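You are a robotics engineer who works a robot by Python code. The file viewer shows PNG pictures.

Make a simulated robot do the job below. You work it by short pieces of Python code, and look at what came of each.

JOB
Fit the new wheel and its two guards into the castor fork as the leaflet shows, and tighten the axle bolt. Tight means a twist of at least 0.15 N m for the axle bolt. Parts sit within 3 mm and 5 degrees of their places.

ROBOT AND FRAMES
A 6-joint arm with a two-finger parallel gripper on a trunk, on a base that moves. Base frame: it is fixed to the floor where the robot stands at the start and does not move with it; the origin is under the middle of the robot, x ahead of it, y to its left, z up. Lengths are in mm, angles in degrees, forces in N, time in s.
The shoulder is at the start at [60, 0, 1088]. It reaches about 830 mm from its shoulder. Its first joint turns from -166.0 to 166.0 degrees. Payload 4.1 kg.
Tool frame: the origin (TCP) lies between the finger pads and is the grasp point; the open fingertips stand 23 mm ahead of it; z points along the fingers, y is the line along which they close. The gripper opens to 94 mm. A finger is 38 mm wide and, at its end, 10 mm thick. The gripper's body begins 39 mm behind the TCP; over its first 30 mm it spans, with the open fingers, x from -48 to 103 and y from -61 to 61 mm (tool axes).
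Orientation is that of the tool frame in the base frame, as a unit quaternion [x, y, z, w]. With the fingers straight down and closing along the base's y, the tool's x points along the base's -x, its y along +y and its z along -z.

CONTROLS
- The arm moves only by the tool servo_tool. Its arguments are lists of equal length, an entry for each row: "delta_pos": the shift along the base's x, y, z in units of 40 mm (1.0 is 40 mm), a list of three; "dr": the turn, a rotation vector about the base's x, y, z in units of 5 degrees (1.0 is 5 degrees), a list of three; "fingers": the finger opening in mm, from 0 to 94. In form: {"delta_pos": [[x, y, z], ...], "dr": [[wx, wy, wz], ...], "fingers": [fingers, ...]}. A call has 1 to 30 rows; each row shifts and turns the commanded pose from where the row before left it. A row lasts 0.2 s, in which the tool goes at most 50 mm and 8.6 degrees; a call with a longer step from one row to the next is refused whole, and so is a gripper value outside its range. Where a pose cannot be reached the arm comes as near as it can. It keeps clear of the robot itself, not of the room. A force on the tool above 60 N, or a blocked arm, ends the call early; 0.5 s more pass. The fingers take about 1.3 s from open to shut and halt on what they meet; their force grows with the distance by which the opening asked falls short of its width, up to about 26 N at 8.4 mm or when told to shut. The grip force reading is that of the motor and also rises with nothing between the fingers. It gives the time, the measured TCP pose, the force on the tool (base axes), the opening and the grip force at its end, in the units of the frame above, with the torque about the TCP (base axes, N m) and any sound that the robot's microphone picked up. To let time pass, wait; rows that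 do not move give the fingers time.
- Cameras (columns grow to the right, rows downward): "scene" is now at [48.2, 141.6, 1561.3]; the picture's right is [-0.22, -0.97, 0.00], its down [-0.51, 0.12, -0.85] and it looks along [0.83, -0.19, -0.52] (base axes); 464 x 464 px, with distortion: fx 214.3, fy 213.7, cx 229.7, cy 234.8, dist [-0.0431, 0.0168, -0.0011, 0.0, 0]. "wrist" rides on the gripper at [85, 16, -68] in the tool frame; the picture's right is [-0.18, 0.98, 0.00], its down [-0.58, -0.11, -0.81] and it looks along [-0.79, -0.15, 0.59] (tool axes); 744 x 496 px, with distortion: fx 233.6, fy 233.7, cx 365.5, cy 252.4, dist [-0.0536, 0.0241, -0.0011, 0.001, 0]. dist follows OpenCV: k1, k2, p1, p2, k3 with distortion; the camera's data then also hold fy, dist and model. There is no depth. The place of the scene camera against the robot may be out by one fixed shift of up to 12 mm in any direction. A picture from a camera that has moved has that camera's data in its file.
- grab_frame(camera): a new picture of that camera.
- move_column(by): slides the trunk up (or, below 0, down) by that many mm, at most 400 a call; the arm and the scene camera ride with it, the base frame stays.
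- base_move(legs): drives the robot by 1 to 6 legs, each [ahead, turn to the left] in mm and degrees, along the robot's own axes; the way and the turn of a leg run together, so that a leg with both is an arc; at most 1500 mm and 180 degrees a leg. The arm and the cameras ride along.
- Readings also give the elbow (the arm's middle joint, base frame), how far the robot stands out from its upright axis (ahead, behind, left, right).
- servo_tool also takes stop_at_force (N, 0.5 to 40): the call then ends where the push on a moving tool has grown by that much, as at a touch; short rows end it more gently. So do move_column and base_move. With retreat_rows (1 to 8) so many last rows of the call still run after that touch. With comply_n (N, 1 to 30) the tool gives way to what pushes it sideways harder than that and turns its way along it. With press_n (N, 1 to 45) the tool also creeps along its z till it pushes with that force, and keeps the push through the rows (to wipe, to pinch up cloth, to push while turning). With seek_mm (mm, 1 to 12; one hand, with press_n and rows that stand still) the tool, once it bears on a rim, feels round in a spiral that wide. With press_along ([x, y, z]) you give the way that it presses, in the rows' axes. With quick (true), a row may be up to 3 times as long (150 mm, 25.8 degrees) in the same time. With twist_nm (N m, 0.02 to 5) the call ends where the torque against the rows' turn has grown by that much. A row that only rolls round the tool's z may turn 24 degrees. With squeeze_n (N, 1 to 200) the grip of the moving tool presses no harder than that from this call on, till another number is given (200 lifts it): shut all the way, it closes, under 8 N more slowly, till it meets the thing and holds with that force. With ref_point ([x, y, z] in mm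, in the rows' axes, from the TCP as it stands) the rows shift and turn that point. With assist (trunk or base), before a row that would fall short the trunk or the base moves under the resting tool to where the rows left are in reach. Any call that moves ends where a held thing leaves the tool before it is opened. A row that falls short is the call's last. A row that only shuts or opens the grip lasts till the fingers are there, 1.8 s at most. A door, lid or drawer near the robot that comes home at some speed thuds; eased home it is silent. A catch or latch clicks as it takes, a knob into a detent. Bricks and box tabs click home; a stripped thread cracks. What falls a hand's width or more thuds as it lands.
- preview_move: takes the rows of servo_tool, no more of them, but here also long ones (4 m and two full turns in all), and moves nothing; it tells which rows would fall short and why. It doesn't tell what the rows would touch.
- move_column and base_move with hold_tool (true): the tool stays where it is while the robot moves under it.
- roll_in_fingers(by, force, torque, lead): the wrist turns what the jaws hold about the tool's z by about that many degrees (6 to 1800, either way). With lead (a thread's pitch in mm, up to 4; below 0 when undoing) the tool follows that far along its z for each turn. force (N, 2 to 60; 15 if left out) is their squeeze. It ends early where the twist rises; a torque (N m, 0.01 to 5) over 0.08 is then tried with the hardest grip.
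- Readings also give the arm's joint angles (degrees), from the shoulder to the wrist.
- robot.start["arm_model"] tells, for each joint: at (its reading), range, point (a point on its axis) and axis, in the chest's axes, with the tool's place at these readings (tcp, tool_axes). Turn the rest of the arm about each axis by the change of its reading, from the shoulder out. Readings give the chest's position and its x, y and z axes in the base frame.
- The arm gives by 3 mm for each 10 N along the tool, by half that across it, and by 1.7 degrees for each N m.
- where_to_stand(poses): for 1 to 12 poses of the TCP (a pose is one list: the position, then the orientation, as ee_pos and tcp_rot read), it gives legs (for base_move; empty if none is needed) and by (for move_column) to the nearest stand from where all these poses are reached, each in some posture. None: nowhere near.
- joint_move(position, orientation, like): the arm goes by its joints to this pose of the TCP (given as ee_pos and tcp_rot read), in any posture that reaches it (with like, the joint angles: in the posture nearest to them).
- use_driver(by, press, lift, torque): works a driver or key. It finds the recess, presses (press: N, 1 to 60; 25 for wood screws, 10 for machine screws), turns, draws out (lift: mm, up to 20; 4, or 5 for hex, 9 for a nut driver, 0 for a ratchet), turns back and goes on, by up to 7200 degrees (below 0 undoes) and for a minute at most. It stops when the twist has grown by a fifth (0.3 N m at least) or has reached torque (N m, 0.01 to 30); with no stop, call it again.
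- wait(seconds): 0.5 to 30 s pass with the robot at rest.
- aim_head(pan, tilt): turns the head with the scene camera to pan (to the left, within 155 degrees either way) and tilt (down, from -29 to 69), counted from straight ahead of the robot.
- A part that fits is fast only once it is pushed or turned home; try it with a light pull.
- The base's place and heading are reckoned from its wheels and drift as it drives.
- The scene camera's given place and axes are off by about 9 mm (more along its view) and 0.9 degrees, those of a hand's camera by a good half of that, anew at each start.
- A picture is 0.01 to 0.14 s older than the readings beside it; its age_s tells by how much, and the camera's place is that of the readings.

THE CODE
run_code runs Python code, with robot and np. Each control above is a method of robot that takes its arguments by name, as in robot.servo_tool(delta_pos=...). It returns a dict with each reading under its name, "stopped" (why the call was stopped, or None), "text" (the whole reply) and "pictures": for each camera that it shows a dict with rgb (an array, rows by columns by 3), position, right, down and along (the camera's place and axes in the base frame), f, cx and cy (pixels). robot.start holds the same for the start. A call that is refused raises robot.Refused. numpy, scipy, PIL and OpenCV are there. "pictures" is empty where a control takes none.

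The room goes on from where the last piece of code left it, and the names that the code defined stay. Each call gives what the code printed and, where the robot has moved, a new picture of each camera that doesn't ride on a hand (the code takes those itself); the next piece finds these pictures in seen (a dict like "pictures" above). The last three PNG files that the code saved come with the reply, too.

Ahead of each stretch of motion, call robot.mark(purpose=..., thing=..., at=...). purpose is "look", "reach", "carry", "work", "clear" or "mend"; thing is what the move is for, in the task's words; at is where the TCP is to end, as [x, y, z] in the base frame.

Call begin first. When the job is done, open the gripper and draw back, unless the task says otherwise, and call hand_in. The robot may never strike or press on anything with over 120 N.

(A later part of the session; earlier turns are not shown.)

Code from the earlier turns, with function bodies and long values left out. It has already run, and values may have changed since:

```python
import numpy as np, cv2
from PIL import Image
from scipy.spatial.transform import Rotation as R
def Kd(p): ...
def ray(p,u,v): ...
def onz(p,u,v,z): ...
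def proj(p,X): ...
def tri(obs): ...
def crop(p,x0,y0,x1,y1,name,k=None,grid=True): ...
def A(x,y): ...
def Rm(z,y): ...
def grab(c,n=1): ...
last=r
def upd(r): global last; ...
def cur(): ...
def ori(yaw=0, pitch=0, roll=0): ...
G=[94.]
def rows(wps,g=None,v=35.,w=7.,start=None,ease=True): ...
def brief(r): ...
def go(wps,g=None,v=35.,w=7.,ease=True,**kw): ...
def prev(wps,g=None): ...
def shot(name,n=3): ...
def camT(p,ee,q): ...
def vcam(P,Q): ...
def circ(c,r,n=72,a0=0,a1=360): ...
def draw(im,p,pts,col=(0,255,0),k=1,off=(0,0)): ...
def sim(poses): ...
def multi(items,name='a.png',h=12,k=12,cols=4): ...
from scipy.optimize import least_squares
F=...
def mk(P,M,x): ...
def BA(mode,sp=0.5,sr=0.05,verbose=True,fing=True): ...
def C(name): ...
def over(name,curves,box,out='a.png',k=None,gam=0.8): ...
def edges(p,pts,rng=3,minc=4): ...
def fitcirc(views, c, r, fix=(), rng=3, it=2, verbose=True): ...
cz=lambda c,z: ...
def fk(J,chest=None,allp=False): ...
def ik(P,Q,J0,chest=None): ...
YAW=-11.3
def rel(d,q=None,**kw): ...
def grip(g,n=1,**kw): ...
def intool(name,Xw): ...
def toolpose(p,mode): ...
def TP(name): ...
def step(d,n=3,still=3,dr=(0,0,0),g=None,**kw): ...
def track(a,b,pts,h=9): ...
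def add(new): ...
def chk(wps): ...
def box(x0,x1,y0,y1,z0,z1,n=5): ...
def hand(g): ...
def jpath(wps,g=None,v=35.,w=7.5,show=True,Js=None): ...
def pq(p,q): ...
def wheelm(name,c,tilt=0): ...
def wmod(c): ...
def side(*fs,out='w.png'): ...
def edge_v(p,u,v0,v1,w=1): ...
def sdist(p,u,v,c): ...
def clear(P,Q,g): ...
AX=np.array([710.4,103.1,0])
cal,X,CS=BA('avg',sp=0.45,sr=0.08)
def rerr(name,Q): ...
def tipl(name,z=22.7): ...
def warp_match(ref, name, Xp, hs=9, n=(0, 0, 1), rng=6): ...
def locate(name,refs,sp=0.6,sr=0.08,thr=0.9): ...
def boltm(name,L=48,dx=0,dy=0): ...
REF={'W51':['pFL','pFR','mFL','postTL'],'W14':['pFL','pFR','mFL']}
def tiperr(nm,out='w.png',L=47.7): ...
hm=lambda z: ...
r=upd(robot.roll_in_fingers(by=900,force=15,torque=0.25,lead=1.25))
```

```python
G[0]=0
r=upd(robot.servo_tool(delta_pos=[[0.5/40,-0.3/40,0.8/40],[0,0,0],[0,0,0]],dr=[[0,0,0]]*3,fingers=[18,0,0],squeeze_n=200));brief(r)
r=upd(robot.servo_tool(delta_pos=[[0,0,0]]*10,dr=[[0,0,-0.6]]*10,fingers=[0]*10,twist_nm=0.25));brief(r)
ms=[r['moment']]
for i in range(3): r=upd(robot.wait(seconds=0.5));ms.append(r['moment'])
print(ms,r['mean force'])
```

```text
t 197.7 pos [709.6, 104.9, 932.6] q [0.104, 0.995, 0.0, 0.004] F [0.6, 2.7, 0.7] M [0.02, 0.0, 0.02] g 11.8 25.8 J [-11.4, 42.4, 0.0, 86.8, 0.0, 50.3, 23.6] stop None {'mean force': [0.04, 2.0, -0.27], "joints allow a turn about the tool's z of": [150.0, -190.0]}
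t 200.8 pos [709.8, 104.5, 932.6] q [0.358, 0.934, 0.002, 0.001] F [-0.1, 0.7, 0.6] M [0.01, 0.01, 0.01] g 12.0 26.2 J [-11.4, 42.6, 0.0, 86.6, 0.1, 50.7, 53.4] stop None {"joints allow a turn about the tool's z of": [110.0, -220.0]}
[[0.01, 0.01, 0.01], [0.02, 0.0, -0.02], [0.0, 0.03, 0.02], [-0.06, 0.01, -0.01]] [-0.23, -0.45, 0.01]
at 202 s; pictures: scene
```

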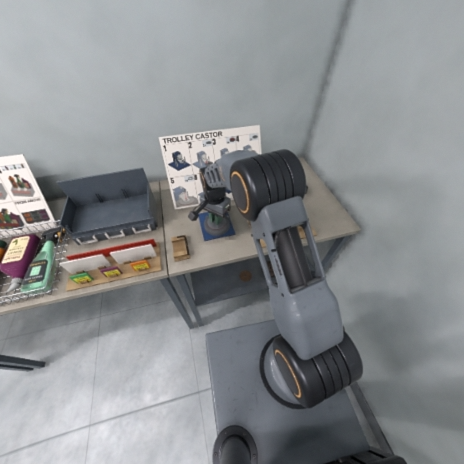

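```python
W63=shot('W63',6)
def rect(name,c,z,h=9,k=25,gam=1):
    p=C(name);g_=np.arange(-h*k,h*k)/k
    Xs,Ys=np.meshgrid(-g_,-g_,indexing='ij')   # up = +x, left = +y
    uv=proj(p,np.stack([c[0]+Xs.ravel(),c[1]+Ys.ravel(),0*Xs.ravel()+z],1)).reshape(len(g_),len(g_),2).astype(np.float32)
    im=cv2.remap(p['rgb'],uv[...,0],uv[...,1],cv2.INTER_CUBIC).astype(float)
    m=np.hypot(Xs,Ys)<6;lo,hi=np.percentile(im[m],[0.5,99.5])
    im=np.ascontiguousarray((np.clip((im-lo)/(hi-lo),0,1)**gam*255).astype(np.uint8));cv2.putText(im,name,(4,16),0,.6,(255,255,0),1);return im
def hc(name,u,v,z): return onz(C(name),u,v,z)
ims=[rect('W61',hc('W61',372.3,222.8,917.3),917.3),rect('W62',hc('W62',372.2,222.8,915.6),915.6),rect('W63',hc('W63',372.3,221.8,915.6),915.6)]
Image.fromarray(np.hstack(ims)).save('a.png')
over('W63',[],(330,160,420,250),'w.png',gam=.6)
```

```text
at 202 s; pictures: a.png, w.png
```

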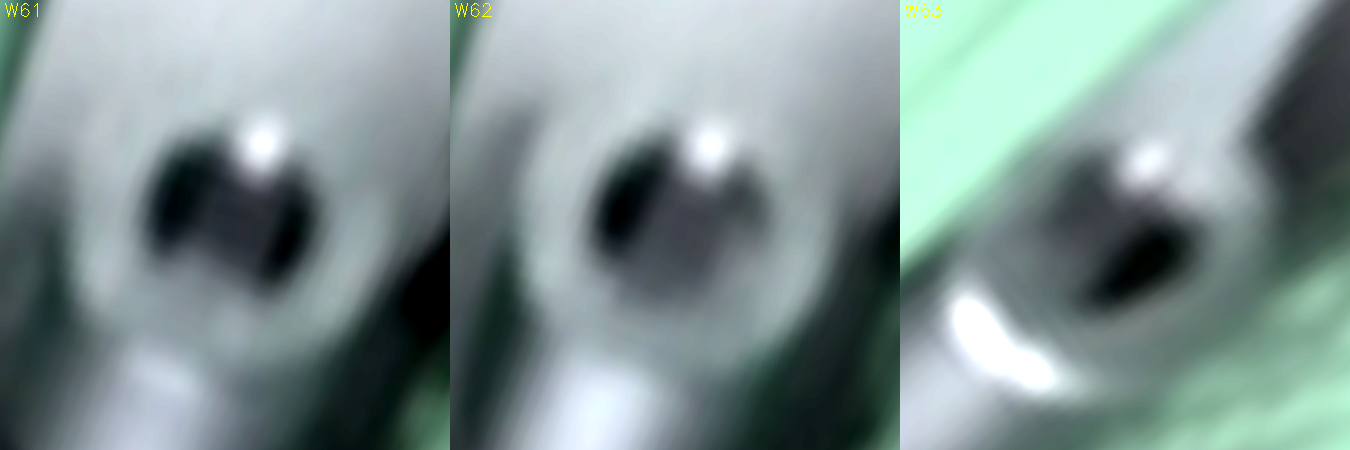

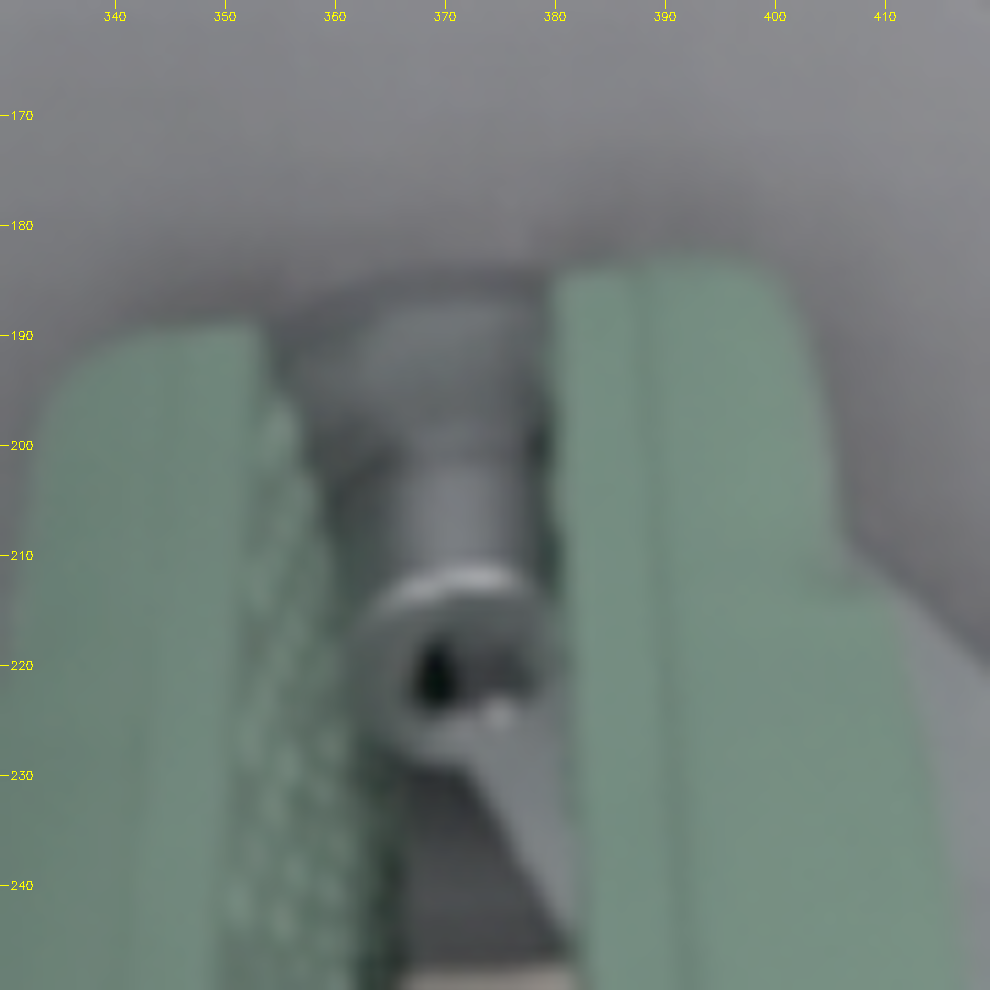

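```python
over('W6',[],(525,25,680,215),'a.png',gam=.55);over('W3',[],(500,0,650,180),'b.png',gam=.55);side('a.png','b.png',out='a.png')
over('W13',[],(580,0,744,150),'b.png',gam=.5)
over('W6',[],(570,35,615,75),'c.png',gam=.5,k=14);over('W14',[],(630,20,675,60),'d.png',gam=.5,k=14);side('c.png','d.png',out='c.png')
```

```text
at 202 s; pictures: a.png, b.png, c.png
```

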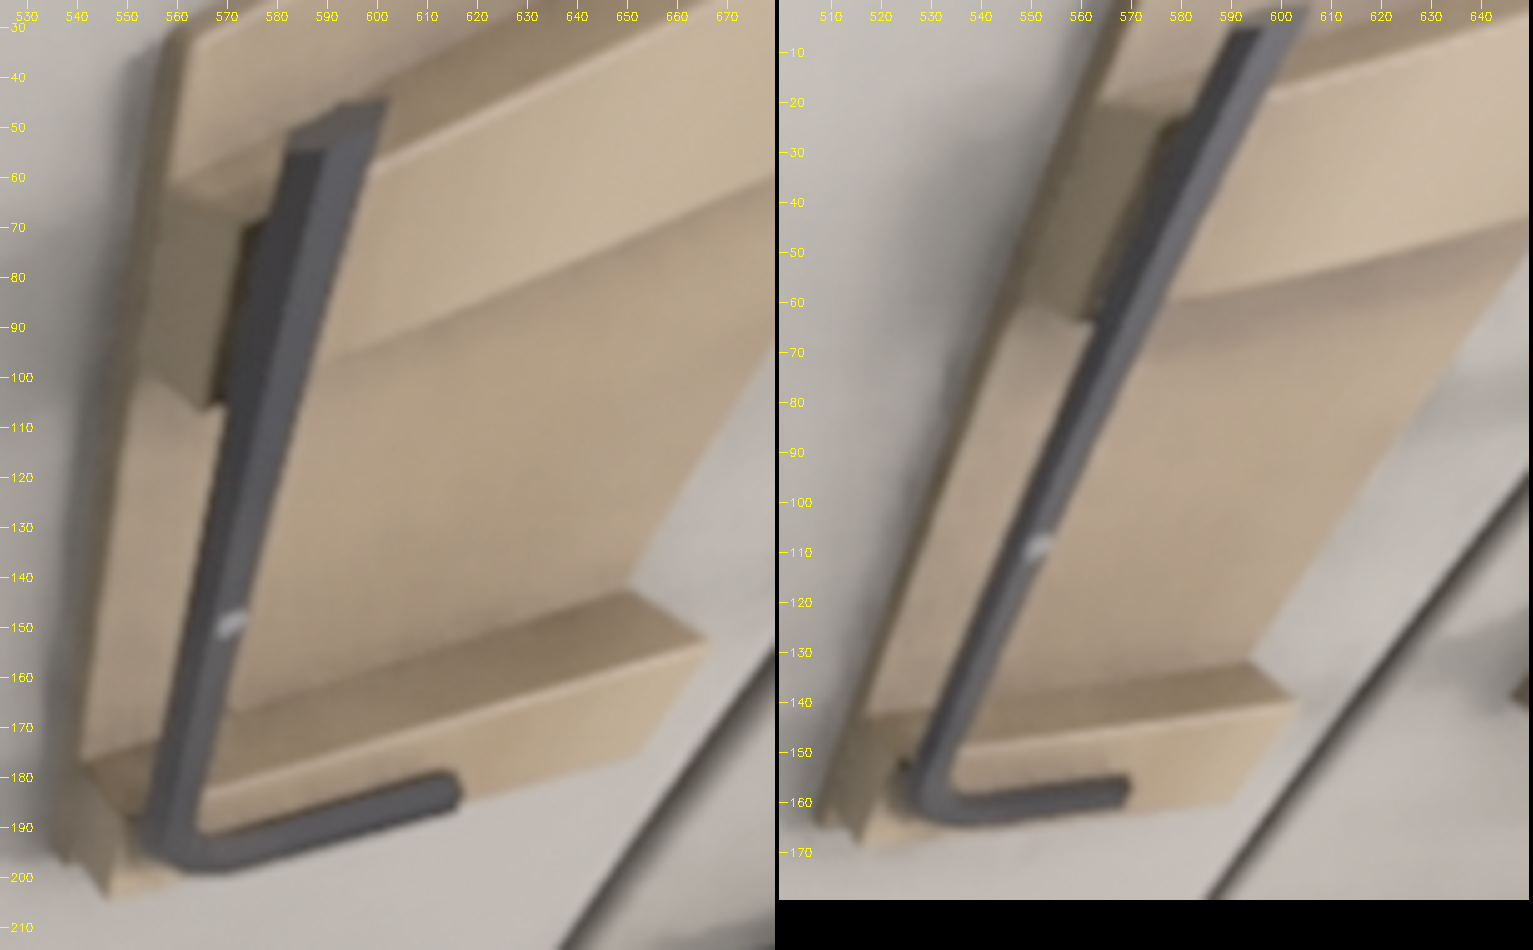

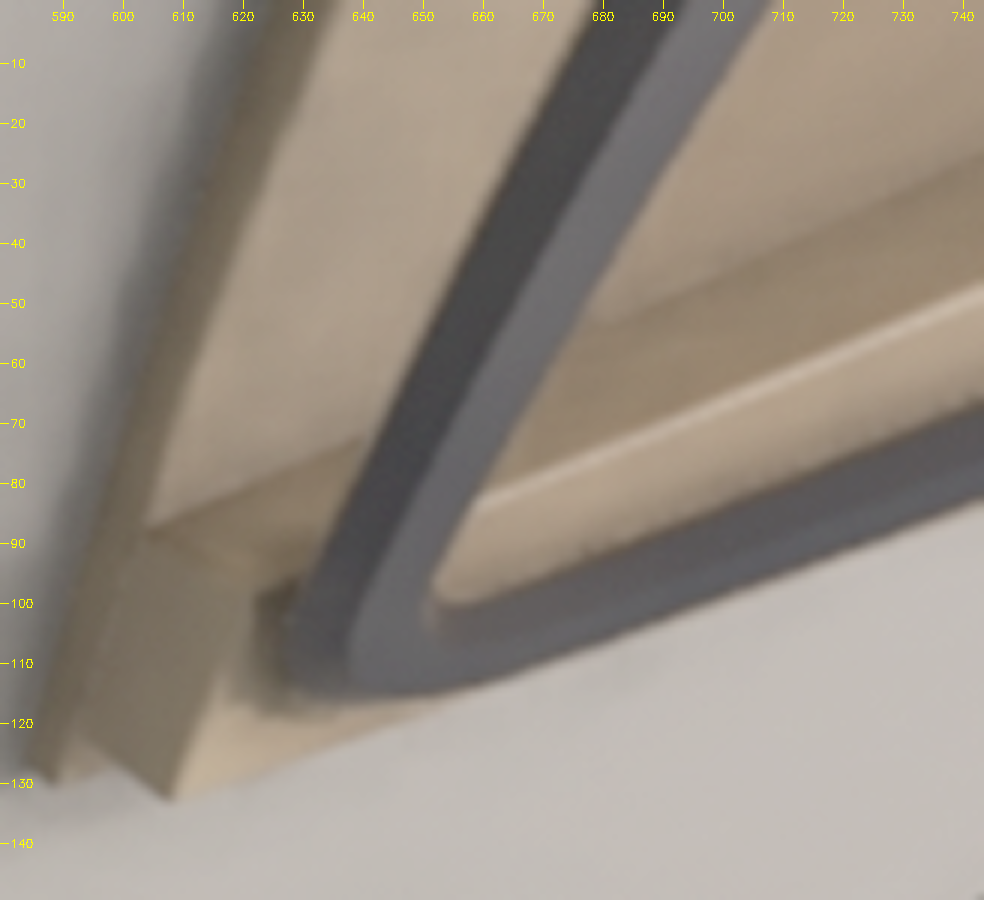

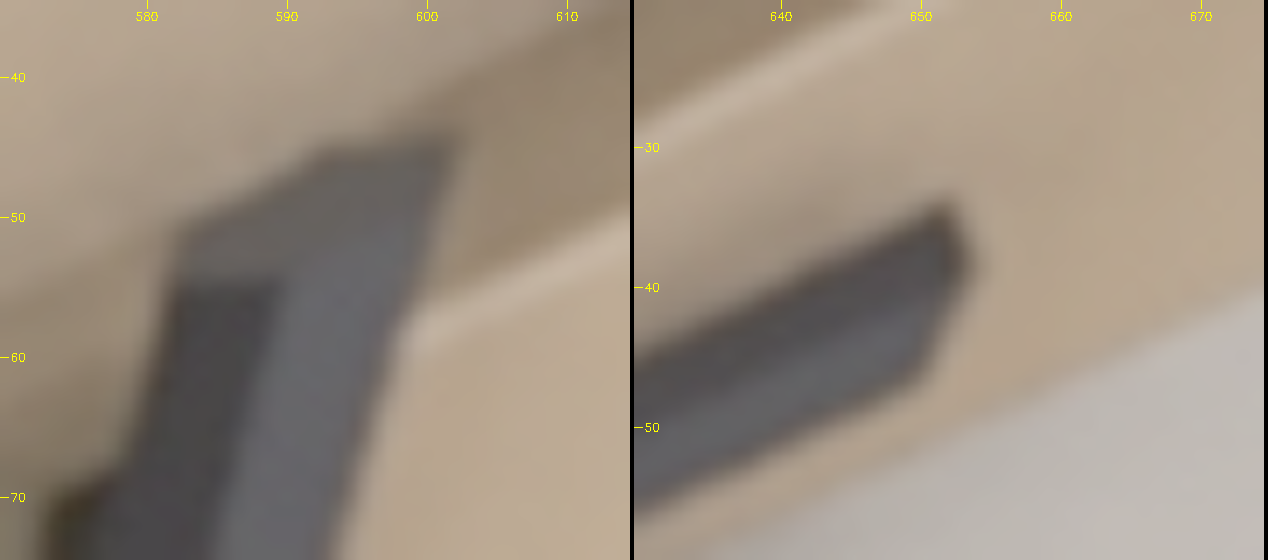

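```python
print('end top R',tri([(C('W6'),589.6,54.4),(C('W3'),596.3,4.6)]),onz(C('W6'),589.6,54.4,844),onz(C('W6'),600.3,50.3,844))
print('tip top near',tri([(C('W6'),617.5,182.5),(C('W3'),570.3,157),(C('W14'),653.7,38.5)]))
print('tip top far',tri([(C('W6'),616,187),(C('W3'),568.3,161.3),(C('W14'),650.2,47)]))
print('far rail FL',tri([(C('W6'),666.5,152),(C('W3'),603.5,139.3)]),'BR',tri([(C('W6'),546,204.7),(C('W3'),516,169.3),(C('W13'),608,133)]))
print('near rail BR',tri([(C('W6'),565,107),(C('W3'),560,64.7)]),'base',tri([(C('W6'),540,178),(C('W3'),516.5,143.5),(C('W13'),603.5,88)]))
def keyframe(K,yaw):
    a_=np.radians(yaw);M=np.array([[np.cos(a_),-np.sin(a_),0],[np.sin(a_),np.cos(a_),0],[0,0,1]]);return np.array(K,float),M
def keym(K,M,Ll=92,Ls=34,af=6):
    # origin at the corner of the axes; long arm along -x, short arm along +y, flats along z
    rc=af/np.sqrt(3);out=[]
    for k in range(6):
        c_,s_=rc*np.cos(np.radians(60*k)),rc*np.sin(np.radians(60*k))
        out.append(K+np.array([[-t,c_,s_] for t in np.linspace(8,Ll,9)]+[[-c_,t,s_] for t in np.linspace(8,Ls,5)])@M.T)
    return out
```

```text
end top R (array([622.7, 225.7, 842.8]), [0.0, 0.0]) [622.16020511 225.06035351 844.        ] [622.35971408 228.54563849 844.        ]
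tip top near (array([709.7, 266.2, 843.3]), [0.5, 0.2, 0.2])
tip top far (array([713. , 266.2, 844.1]), [0.5, 0.2, 0.3])
far rail FL (array([700.9, 288.8, 836.4]), [0.3, 0.3]) BR (array([722.1, 230.3, 837.6]), [0.1, 0.1, 0.2])
near rail BR (array([647.2, 226.2, 836.7]), [0.4, 0.4]) base (array([704.2, 227.8, 826. ]), [0.1, 0.1, 0.2])
at 202 s; pictures: none, as the robot has not moved
```

```python
KK,KM=keyframe([713.4,233.3,840.6],3.8)
km=keym(KK,KM,91,33,5.8)
over('W6',km,(525,25,680,215),'a.png',gam=.55);over('W3',km,(500,0,650,180),'b.png',gam=.55);side('a.png','b.png',out='a.png')
over('W13',km,(600,0,744,150),'b.png',gam=.5,k=5);over('W51',km,(530,0,680,120),'c.png',gam=.5,k=5);side('b.png','c.png',out='b.png')
```

```text
at 202 s; pictures: a.png, b.png
```

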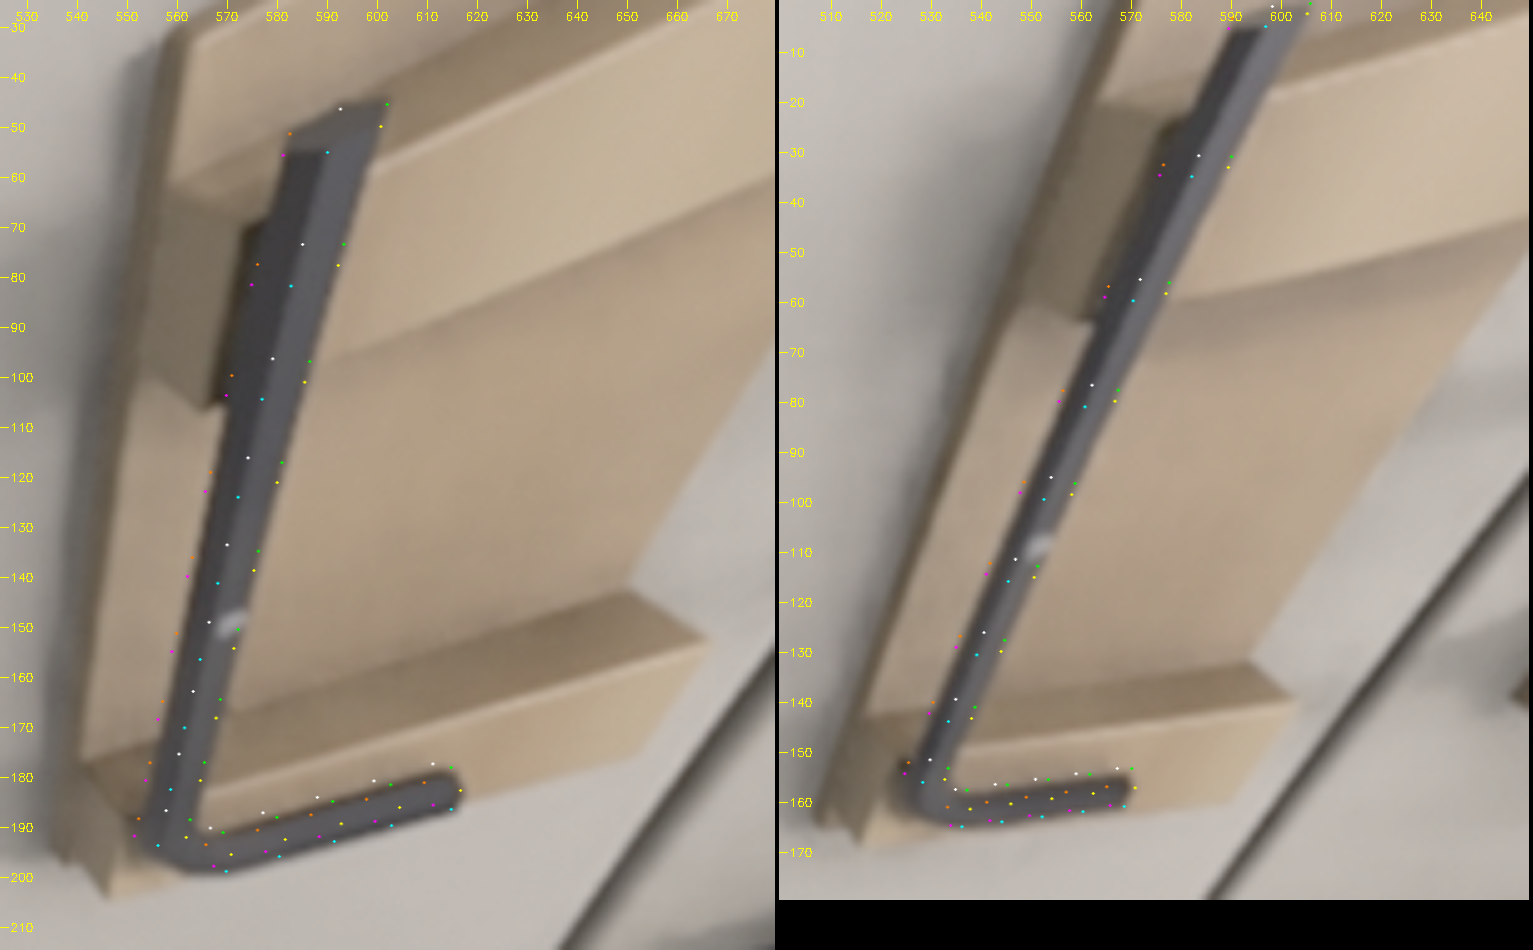

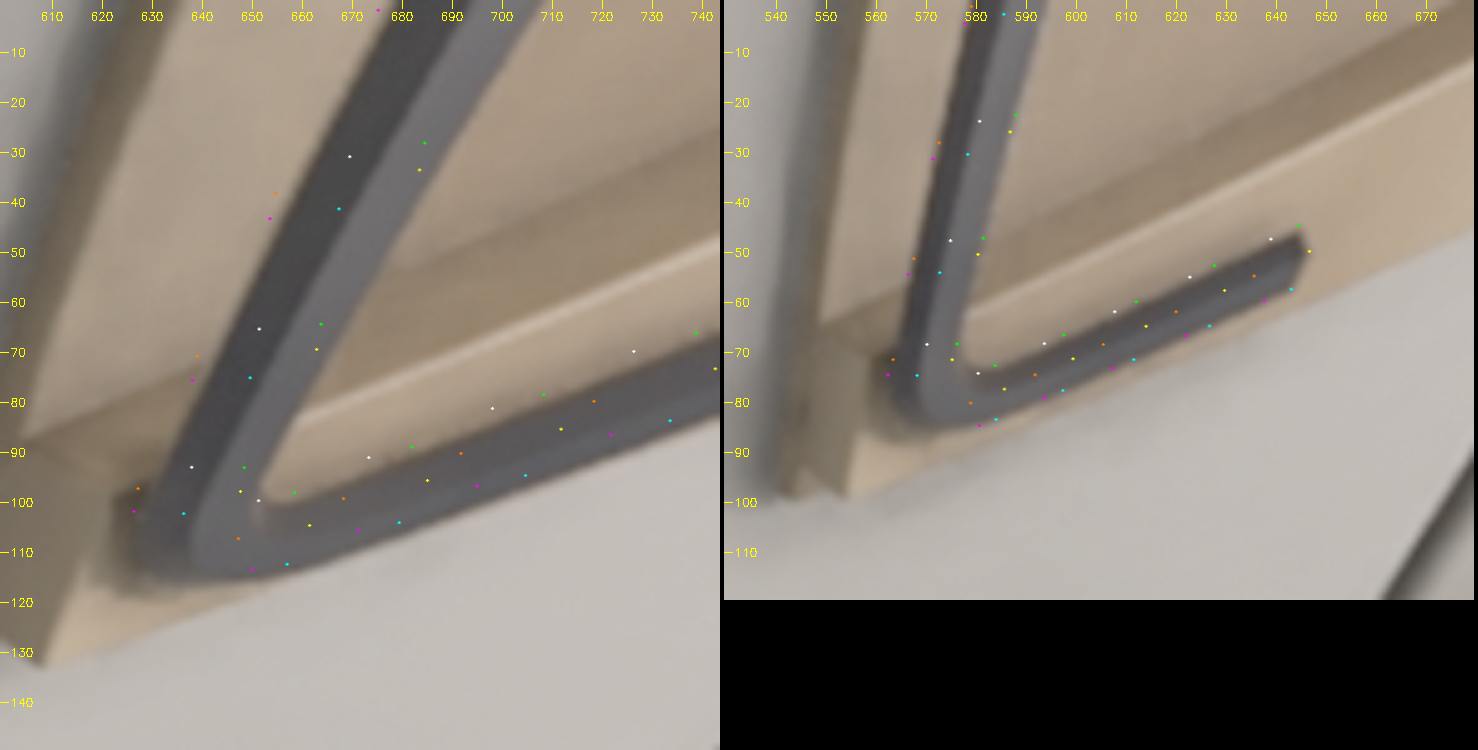

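```python
KK,KM=keyframe([713.7,234.3,840.8],4.5)
def pickori(lean): return R.from_matrix(KM)*R.from_euler('x',lean,degrees=True)*ori(180)
QK=pickori(22);GK=KK+KM@[-44,0,0];PK=GK-QK.apply([0,0,16.5]);print(PK,QK.as_matrix().round(2))
for J0 in([-26,45,0,90,0,45,-154],[-26,45,0,90,0,45,200]): print(ik(PK,QK,J0),ik(PK+[0,0,60],QK,J0))
def hand2(g): return np.vstack([box(-19,19,g/2,g/2+10,0,23.3),box(-19,19,-g/2-10,-g/2,0,23.3),box(-19,19,g/2,g/2+14,-39,3),box(-19,19,-g/2-14,-g/2,-39,3),box(-48,27,-48,48,-130,-39,16),box(70,103,-8,40,-90,-50,6),box(-45,45,-45,45,-200,-130)])
def clear(P,Q,g):
    H=P+Q.apply(hand2(g))
    def cyl(c,r,zt,zb=0): 
        a=np.linalg.norm(H[:,:2]-c,axis=1)-r;b=np.maximum(H[:,2]-zt,zb-H[:,2]);return np.where((a>0)&(b>0),np.hypot(a,b),np.maximum(a,b)).min()
    return dict(base=round(H[:,2].min()-826,1),wheel=round(cyl([710.4,103],50,899,873),1),bolt=round(cyl([710.4,103],7,916)),jig=round(cyl([800,100],45,912)),xmax=round(H[:,0].max()))
for lean in(20,22,25): 
    Q_=pickori(lean);print(lean,clear(GK-Q_.apply([0,0,16.5]),Q_,13))
TIP=np.array([44,-32*np.cos(np.radians(30)),16.5+16]);HD=np.array([710.4,103.1,915.6])
for psi in(70,40,10,-20,-50,-80,-110):
    Q_=ori(psi,60,90);P_=HD-Q_.apply(TIP)
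    print(psi,P_.round(),clear(P_,Q_,6),ik(P_,Q_,[-10,25,0,120,0,-30,90]),ik(P_,Q_,[-10,25,0,120,-120,40,-90]))
```

```text
[670.32059368 224.68584498 856.0985336 ] [[ 1.    0.07 -0.03]
 [ 0.08 -0.92  0.37]
 [-0.   -0.37 -0.93]]
(array([ -18.6,   50.5,    0. ,   90.5,   35.3,   39. , -193.7]), 0.0) (array([ -18.6,   43. ,    0. ,   91.7,   31.5,   44.1, -188.6]), 0.0)
(array([-18.6,  50.5,   0. ,  90.5,  35.3,  39. , 166.3]), 0.0) (array([-18.6,  43. ,   0. ,  91.7,  31.5,  44.1, 171.4]), 0.0)
20 {'base': np.float64(2.8), 'wheel': np.float64(8.4), 'bolt': 43, 'jig': 27, 'xmax': 778}
22 {'base': np.float64(2.3), 'wheel': np.float64(5.3), 'bolt': 39, 'jig': 24, 'xmax': 779}
25 {'base': np.float64(1.7), 'wheel': np.float64(1.0), 'bolt': 32, 'jig': 19, 'xmax': 779}
70 [747.  75. 956.] {'base': np.float64(106.9), 'wheel': np.float64(33.9), 'bolt': 25, 'jig': 21, 'xmax': 789} (array([   7.7,   47. ,    0. ,   92. , -102.6,  -60.1,  137.7]), 0.0) (array([   7.7,   47. ,    0. ,   92. , -282.6,   60.1,  -42.3]), 0.0)
40 [728.  60. 956.] {'base': np.float64(106.9), 'wheel': np.float64(33.9), 'bolt': 25, 'jig': 31, 'xmax': 760} (array([  5. ,  36.4,   0. , 113.6, -65.4, -42.4, 121.7]), 0.0) (array([   5. ,   36.4,    0. ,  113.6, -245.4,   42.4,  -58.3]), 0.0)
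10 [704.  57. 956.] {'base': np.float64(106.9), 'wheel': np.float64(33.9), 'bolt': 25, 'jig': 48, 'xmax': 734} (array([ -5.2,  30.5,   0. , 126.1,  -6.9, -36.7,  93.2]), 0.0) (array([  -5.3,   30.5,    0. ,  126. , -186.9,   36.7,  -86.8]), 0.0)
-20 [682.  67. 956.] {'base': np.float64(106.9), 'wheel': np.float64(33.9), 'bolt': 25, 'jig': 59, 'xmax': 713} (array([-19.6,  30.9,   0. , 125.2,  53.6, -43.3,  67.9]), 0.0) (array([ -19.6,   30.9,    0. ,  125.1, -126.4,   43.3, -112.2]), 0.0)
-50 [668.  86. 956.] {'base': np.float64(106.9), 'wheel': np.float64(33.9), 'bolt': 25, 'jig': 68, 'xmax': 731} (array([-28.9,  37.5,   0. , 111.3,  97.8, -59.1,  53.7]), 0.0) (array([ -28.9,   37.5,    0. ,  111.3,  -82.2,   59.1, -126.3]), 0.0)
-80 [665. 110. 956.] {'base': np.float64(106.9), 'wheel': np.float64(33.9), 'bolt': 25, 'jig': 72, 'xmax': 762} (array([-30.8,  48.6,   0. ,  88.8, 124.9, -80.8,  50.1]), 0.0) (array([ -30.8,   48.6,    0. ,   88.8,  -55.1,   80.8, -129.9]), 0.0)
-110 [674. 132. 956.] {'base': np.float64(106.9), 'wheel': np.float64(33.9), 'bolt': 25, 'jig': 62, 'xmax': 799} (array([ -27.7,   63.1,    0. ,   59.8,  142.8, -105.4,   54.1]), 0.0) (array([ -27.7,   63.1,    0. ,   59.8,  -37.2,  105.4, -125.9]), 0.0)
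at 202 s; pictures: none, as the robot has not moved
```

```python
QK=pickori(21);GK=KK+KM@[-44,0,0];PK=GK-QK.apply([0,0,17.2]);ZK=QK.apply([0,0,1])
P,Q=cur()
wp=[(P+[0,0,25],Q),([695,160,960],R.from_euler('z',75,degrees=True)*pickori(5)),(PK+[0,-4,55],R.from_euler('z',8,degrees=True)*pickori(19)),(PK-16*ZK+[0,2,2],QK)]
a=rows(wp,g=16);J=last['joint angles']
for dp,dr in zip(a['delta_pos'],a['dr']):
    P=P+np.array(dp)*40;Q=R.from_rotvec(np.radians(np.array(dr)*5))*Q;J,e=ik(P,Q,J);print(P.round(),J,{k:float(v) for k,v in clear(P,Q,16).items()})
prev(wp+[(PK,QK)])
```

```text
[710. 104. 944.] [-11.8  41.5   0.   86.3  -0.   52.   53.9] {'base': 94.2, 'wheel': 21.2, 'bolt': 4.0, 'jig': 21.0, 'xmax': 777.0}
[709. 106. 958.] [-12.   40.2   0.   85.9  -0.1  53.9  55.9] {'base': 108.3, 'wheel': 35.3, 'bolt': 18.0, 'jig': 30.0, 'xmax': 777.0}
[708. 113. 958.] [-12.7  40.4   0.   85.4  -0.1  54.8  63.3] {'base': 108.4, 'wheel': 35.4, 'bolt': 19.0, 'jig': 32.0, 'xmax': 776.0}
[706. 119. 958.] [-13.4  40.7   0.   84.9   0.   55.6  70.6] {'base': 108.5, 'wheel': 35.5, 'bolt': 19.0, 'jig': 34.0, 'xmax': 775.0}
[704. 125. 958.] [-14.   40.9   0.   84.4   0.2  56.5  77.7] {'base': 108.5, 'wheel': 35.5, 'bolt': 19.0, 'jig': 36.0, 'xmax': 772.0}
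[703. 131. 959.] [-14.7  41.2   0.   83.8   0.5  57.3  84.9] {'base': 108.6, 'wheel': 35.6, 'bolt': 20.0, 'jig': 40.0, 'xmax': 769.0}
[701. 138. 959.] [-15.3  41.5   0.   83.3   0.8  58.1  91.9] {'base': 108.7, 'wheel': 35.7, 'bolt': 22.0, 'jig': 43.0, 'xmax': 765.0}
[699. 144. 959.] [-15.9  41.7   0.   82.8   1.3  58.9  98.9] {'base': 108.8, 'wheel': 35.8, 'bolt': 25.0, 'jig': 47.0, 'xmax': 761.0}
[698. 150. 960.] [-16.4  42.    0.   82.3   1.8  59.6 105.8] {'base': 108.9, 'wheel': 35.9, 'bolt': 29.0, 'jig': 52.0, 'xmax': 757.0}
[696. 157. 960.] [-17.   42.2   0.   81.9   2.4  60.2 112.7] {'base': 109.1, 'wheel': 36.1, 'bolt': 32.0, 'jig': 57.0, 'xmax': 762.0}
[694. 163. 958.] [-17.3  42.6   0.   81.6   3.6  60.4 118.9] {'base': 106.7, 'wheel': 33.7, 'bolt': 35.0, 'jig': 62.0, 'xmax': 767.0}
[691. 169. 953.] [-17.4  43.1   0.   81.7   5.7  60.2 124.3] {'base': 101.5, 'wheel': 28.5, 'bolt': 39.0, 'jig': 68.0, 'xmax': 774.0}
[689. 175. 948.] [-17.5  43.6   0.   81.9   7.9  59.6 129.7] {'base': 96.3, 'wheel': 23.3, 'bolt': 45.0, 'jig': 73.0, 'xmax': 781.0}
[687. 181. 944.] [-17.6  43.9   0.   82.4  10.1  58.8 134.9] {'base': 91.1, 'wheel': 20.3, 'bolt': 50.0, 'jig': 74.0, 'xmax': 787.0}
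[684. 186. 939.] [-17.7  44.1   0.   83.   12.3  57.8 140.1] {'base': 86.0, 'wheel': 21.5, 'bolt': 52.0, 'jig': 72.0, 'xmax': 792.0}
[682. 192. 934.] [-17.8  44.3   0.   83.8  14.6  56.5 145.2] {'base': 81.0, 'wheel': 26.6, 'bolt': 50.0, 'jig': 70.0, 'xmax': 795.0}
[679. 198. 930.] [-17.9  44.4   0.   84.7  16.9  54.9 150.2] {'base': 76.1, 'wheel': 33.4, 'bolt': 50.0, 'jig': 68.0, 'xmax': 796.0}
[677. 204. 925.] [-18.1  44.5   0.   85.8  19.3  53.1 155.1] {'base': 71.2, 'wheel': 37.6, 'bolt': 52.0, 'jig': 67.0, 'xmax': 796.0}
[675. 210. 920.] [-18.4  44.5   0.   86.9  21.7  51.2 159.9] {'base': 66.4, 'wheel': 43.8, 'bolt': 56.0, 'jig': 67.0, 'xmax': 793.0}
[672. 216. 916.] [-18.7  44.5   0.   88.2  24.2  49.  164.7] {'base': 61.7, 'wheel': 40.5, 'bolt': 59.0, 'jig': 64.0, 'xmax': 790.0}
[670. 221. 905.] [-18.9  45.    0.   89.7  27.2  46.  168.5] {'base': 51.5, 'wheel': 31.2, 'bolt': 58.0, 'jig': 52.0, 'xmax': 784.0}
[671. 221. 884.] [-18.6  47.    0.   90.7  30.7  42.1 169. ] {'base': 29.8, 'wheel': 13.9, 'bolt': 48.0, 'jig': 35.0, 'xmax': 781.0}
[671. 221. 874.] [-18.5  48.    0.   91.1  32.5  40.3 169. ] {'base': 19.6, 'wheel': 9.4, 'bolt': 43.0, 'jig': 28.0, 'xmax': 779.0}
every row is in reach
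at 202 s; pictures: scene
```

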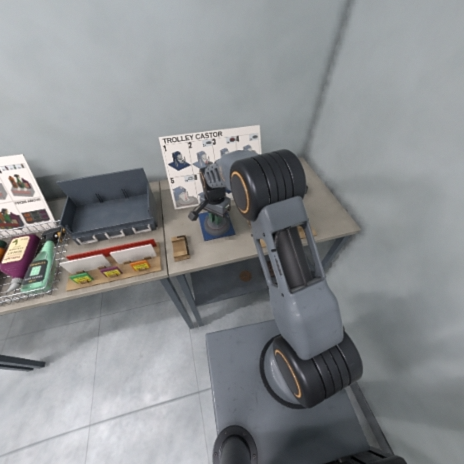

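```python
robot.mark(purpose='clear',thing='axle bolt',at=[710,104,958])
r=grip(22)
W64=shot('W64',8)
robot.mark(purpose='reach',thing='hex key',at=PK.round(1).tolist())
P,Q=cur();wp[0]=(P+[0,0,25],Q);wp[-1]=(PK-18*ZK+[0,3,3],QK)
a=rows(wp,g=15);a['fingers'][:4]=[22.]*4
r=upd(robot.servo_tool(**a));G[0]=15;brief(r)
W65=shot('W65');print(TP('W65')[0],rerr('W65',QK))
km=keym(KK,KM,91.5,32,5.8)
over('W65',km,(240,70,460,300),'a.png',gam=.6)
```

```text
t 202.8 pos [709.9, 104.7, 932.5] q [0.363, 0.932, 0.002, 0.001] F [0.4, -0.1, -0.7] M [0.01, -0.03, 0.0] g 22.1 0.0 J [-11.4, 42.6, 0.0, 86.6, 0.1, 50.6, 54.1] stop None {'mean force': [-0.07, -0.19, 0.17], "joints allow a turn about the tool's z of": [110.0, -220.0]}
t 207.7 pos [671.1, 218.9, 877.2] q [0.982, 0.042, -0.009, -0.182] F [-0.6, -0.3, 0.0] M [-0.03, -0.01, 0.0] g 14.9 0.0 J [-18.1, 47.6, 0.0, 91.4, 32.3, 40.8, 168.6] stop None {"joints allow a turn about the tool's z of": [0.0, -340.0]}
[671.30914315 218.61082413 877.42907461] [ 0.0828274  -0.08749104 -0.46733041]
at 208 s; pictures: scene, w.png, a.png
```

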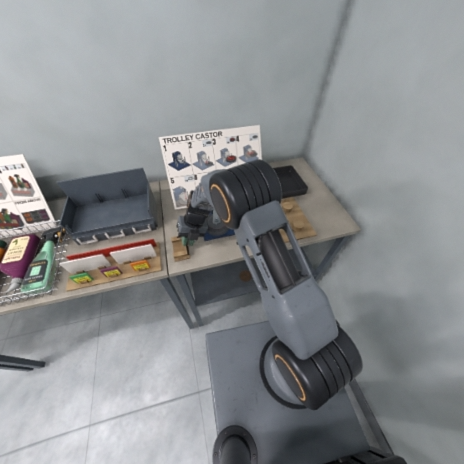

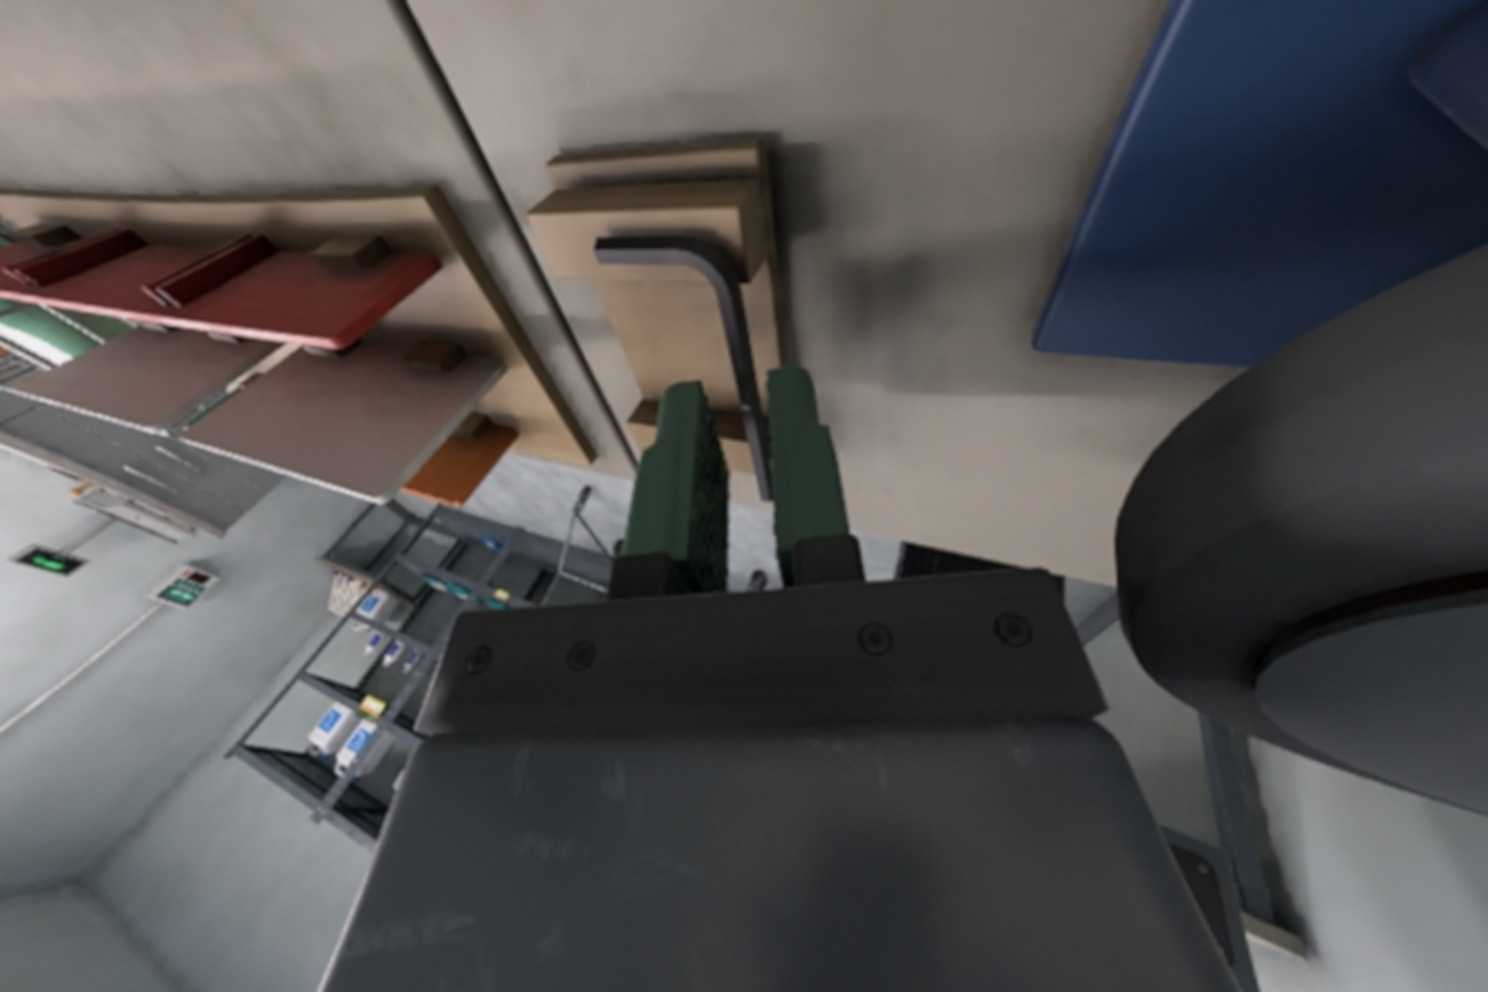

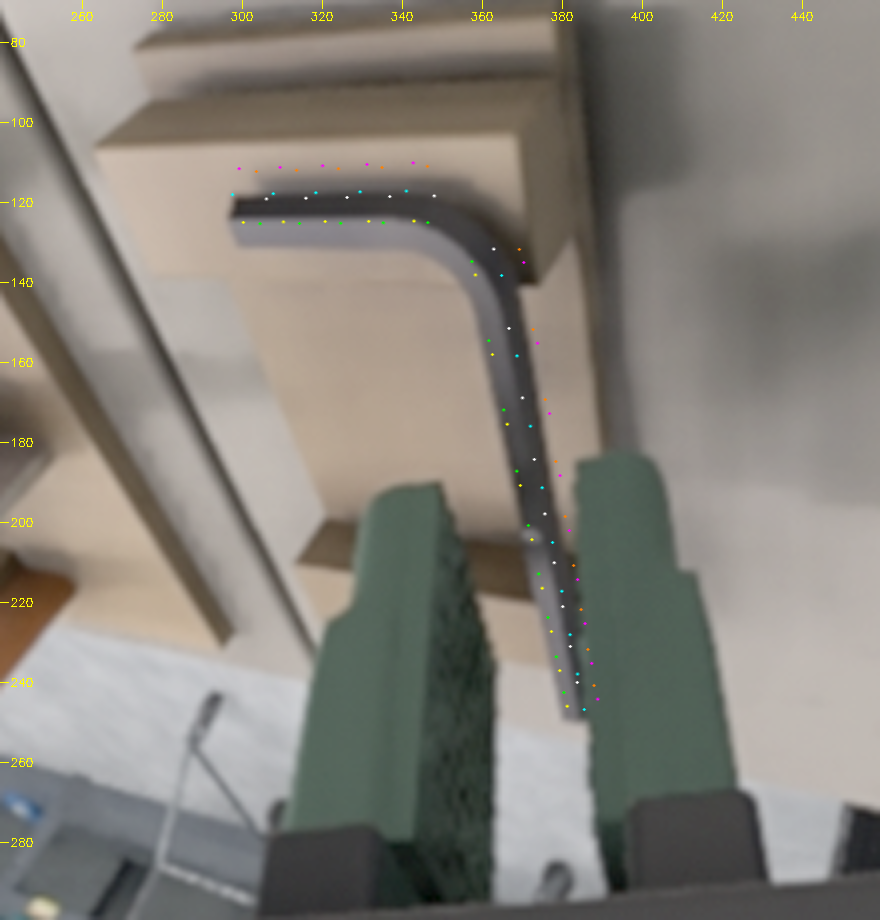

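```python
X.update(rBR=np.array([722.1,230.3,837.6]),rFL=np.array([700.9,288.8,837.0]),tn=np.array([709.7,266.2,843.5]),tf=np.array([713,266.2,843.8]))
its=[('W65',368.3,103,'rBR'),('W6',546,204.7,'rBR'),('W3',516,169.3,'rBR'),('W13',608,133,'rBR'),('W14',*proj(C('W14'),X['rBR'])[0].round(1),'rBR'),
('W65',297,124,'tf'),('W65',299,131,'tn'),('W14',653.7,38.5,'tn'),('W14',650.2,47,'tf'),('W65',372.6,203,'mark'),('W65',518,174,'pFL'),('W65',263.5,106,'rBL'),('W6',652,177,'rBL'),('W3',590,160,'rBL'),('W65',314,209.5,'nBL'),('W3',687,33,'nBL')]
multi(its)
```

```text
at 208 s; pictures: a.png
```

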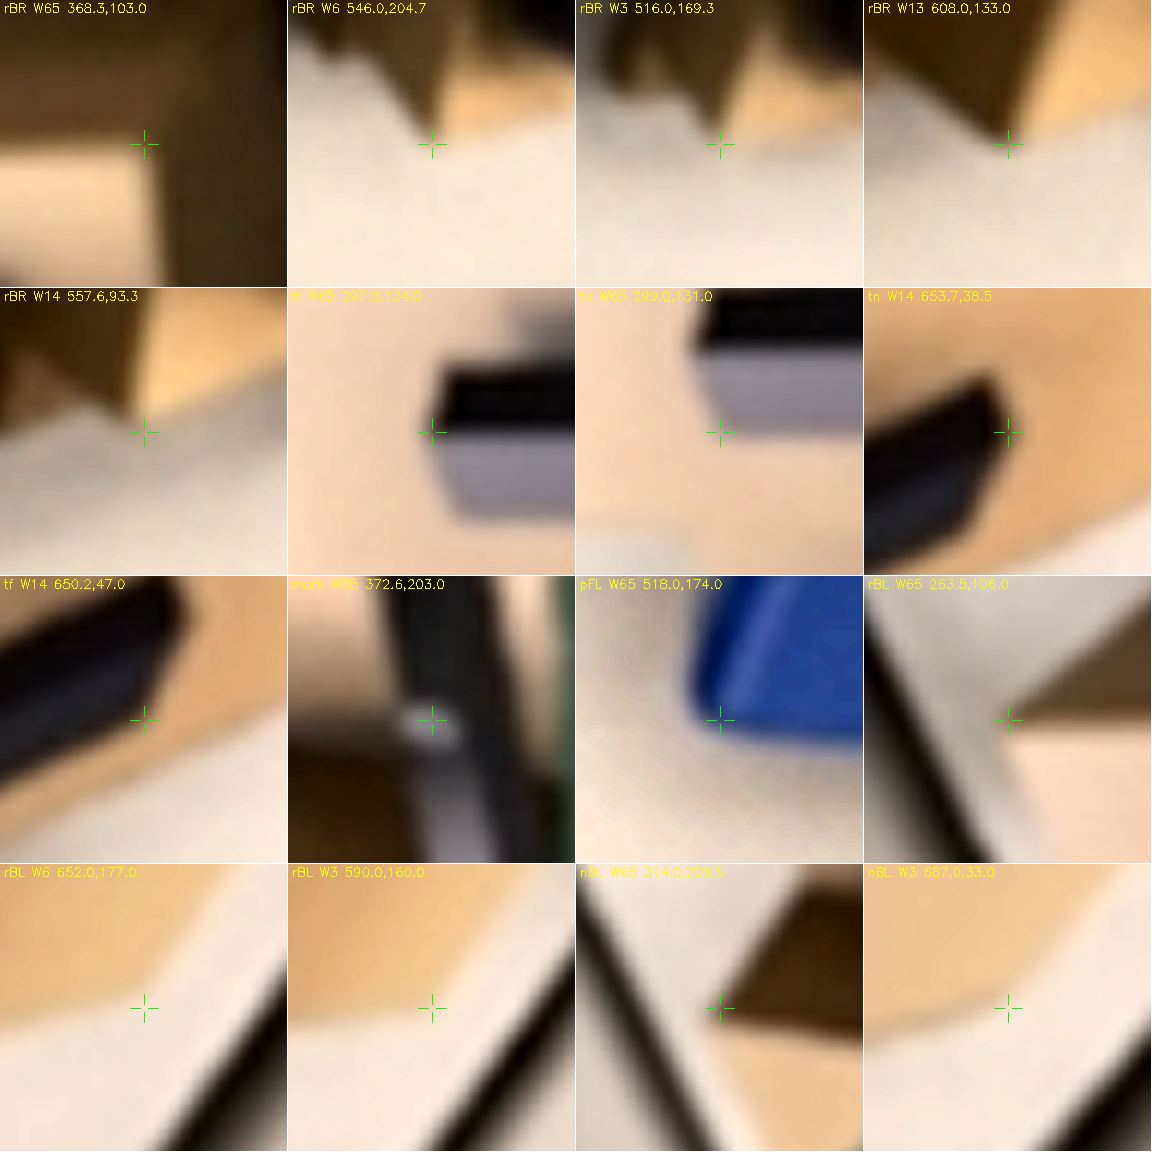

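```python
add({'W65':dict(rBR=(368.6,103.0),tf=(296.7,124),tn=(299,131.2),keymark=(372.3,203.4),pFL=(517.6,175.2),rBL=(262.5,106.5),nBL=(312.3,210.5)),
'W6':dict(rBR=(546,204.9),rBL=(652,175.8),tn=(617.5,182.5),tf=(616,187)),'W3':dict(rBR=(515.6,169.8),rBL=(589.7,160.2),nBL=(687.3,32),tn=(570.3,157),tf=(568.3,161.3)),
'W13':dict(rBR=(608,133.5)),'W14':dict(rBR=(556.5,93.3),tn=(653.9,38.5),tf=(650.2,46.5))})
cal2,X2,CS2=BA('avg',sp=0.7,sr=0.08)
P,M=toolpose(W65,0);ns=[n for n in F if 'W65' in F[n]]
Xo={n:tri([(C(w_),*uv) for w_,uv in F[n].items() if w_!='W65'])[0] for n in ns if len(F[n])>2}
cam=lambda x:mk(P+x[:3],R.from_rotvec(np.radians(x[3:])).as_matrix()@M,cal)
so=least_squares(lambda x:np.r_[(proj(cam(x),list(Xo.values()))-[F[n]['W65'] for n in Xo]).ravel()/.5,x[3:]/.1],np.zeros(6));print(so.x.round(2),(so.fun*.5).round(1))
```

```text
avg cost [49.3, 8.9, 8.3, 22.0] cal [  4.27  -1.95  -2.03   0.45   0.17   0.24  18.11  22.7  -28.26] sd [0.3  0.2  0.49 0.05 0.11 0.07]
  W0 [-0.89 -0.7   0.23 -0.01 -0.01  0.11]
  W1 [ 0.21  0.24 -0.03 -0.02 -0.01  0.03]
  W13 [ 0.48  0.46  0.26  0.02 -0.01  0.  ]
  W14 [-0.29 -0.12  0.74 -0.01  0.01  0.01]
  W2 [-1.15  0.06 -0.51  0.03  0.01 -0.  ]
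  W29 [-0.73  0.31  0.31 -0.    0.01 -0.03]
  W3 [-0.78 -0.14  0.6   0.04 -0.02  0.  ]
  W4 [ 0.22  0.27 -0.26 -0.02  0.03  0.02]
  W5 [ 0.32  0.01 -0.9  -0.    0.01 -0.03]
  W6 [ 1.45 -0.31  0.29 -0.1   0.02  0.02]
  W65 [ 0.31 -0.72 -0.62 -0.    0.   -0.01]
{'wheel': [678.5, -100.9, 875.4], 'top': [710.2, 103.3, 906.2], 'low': [709.4, 102.7, 870.8], 'pFR': [695.5, 33.4, 827.1], 'pFL': [687.1, 160.7, 827.8], 'mFL': [610.3, -43.5, 827.0], 'mFR': [626.5, -292.5, 826.3], 'gA': [674.3, -233.0, 852.1], 'gB': [781.6, -211.3, 852.1], 'postTR': [736.0, 55.8, 893.8], 'postSL': [736.2, 133.3, 872.8], 'postTL': [752.3, 136.9, 893.5], 'bolt': [780.9, -67.1, 883.3], 'postSR': [735.4, 71.7, 872.2], 'keymark': [668.8, 229.6, 846.4], 'g1': [710.9, 104.1, 873.2], 'washer': [773.1, -137.1, 828.7], 'rBR': [720.4, 228.9, 840.1], 'tf': [711.8, 265.2, 845.7], 'tn': [708.4, 264.9, 845.6], 'rBL': [716.4, 287.5, 840.1], 'nBL': [642.1, 283.3, 839.5]}
[ 2.32 -0.45 -0.89 -0.18  0.03 -0.34] [-0.5  2.5  0.2 -1.4 -0.1 -0.5  0.5  1.8  0.6 -1.1 -0.7 -1.6 -0.9  0.2 -1.7]
at 208 s; pictures: none, as the robot has not moved
```

```python
cal=cal2;X.update(X2);CS.update(CS2);pc=mk(np.zeros(3),np.eye(3),cal)
KK,KM=keyframe([712.65,233.1,842.85],4.6)
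QK=pickori(21);GK=KK+KM@[-43,0,0];PK=GK-QK.apply([0,0,17.0]);ZK=QK.apply([0,0,1]);print(clear(PK,QK,15))
km=keym(KK,KM,91.5,32,5.8)
over('W65',km,(240,70,460,300),'a.png',gam=.6)
d=PK-TP('W65')[0];print(d)
e=rerr('W65',QK)
ds=[(d-12*ZK)/2]*2+[3*ZK]*4
r=upd(robot.servo_tool(delta_pos=[(x/40).tolist() for x in ds]+[[0,0,0]]*2,dr=[(e/10).tolist()]*2+[[0,0,0]]*6,fingers=[15]*8,stop_at_force=4));brief(r)
W66=shot('W66');RK={'W65':['rBR','rBL','pFL','tf']};locate('W66',RK);print(rerr('W66',QK),intool('W66',GK))
over('W66',km,(240,70,460,300),'b.png',gam=.6);side('a.png','b.png',out='a.png')
```

```text
{'base': np.float64(4.7), 'wheel': np.float64(6.2), 'bolt': 40, 'jig': 25, 'xmax': 779}
[ -1.33722695   5.68343801 -18.08742073]
t 209.5 pos [668.7, 225.7, 859.4] q [0.983, 0.038, -0.008, -0.182] F [-0.6, 0.9, 0.4] M [0.04, 0.03, 0.03] g 14.9 0.1 J [-18.9, 50.0, 0.0, 90.7, 33.5, 39.0, 168.3] stop None {'mean force': [0.55, -0.26, 0.32], "joints allow a turn about the tool's z of": [0.0, -340.0]}
W66 n 4 shift [ 1.48 -1.13 -0.    0.13 -0.02  0.03] res [ 0.2 -0.  -2.6  1.2 -0.  -0.1  0.3 -0.4] TCP [670.69 224.47 859.54]
[ 0.02190638 -0.16919011  0.14879165] [-0.45  1.09 17.46]
at 210 s; pictures: scene, w.png, a.png
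```

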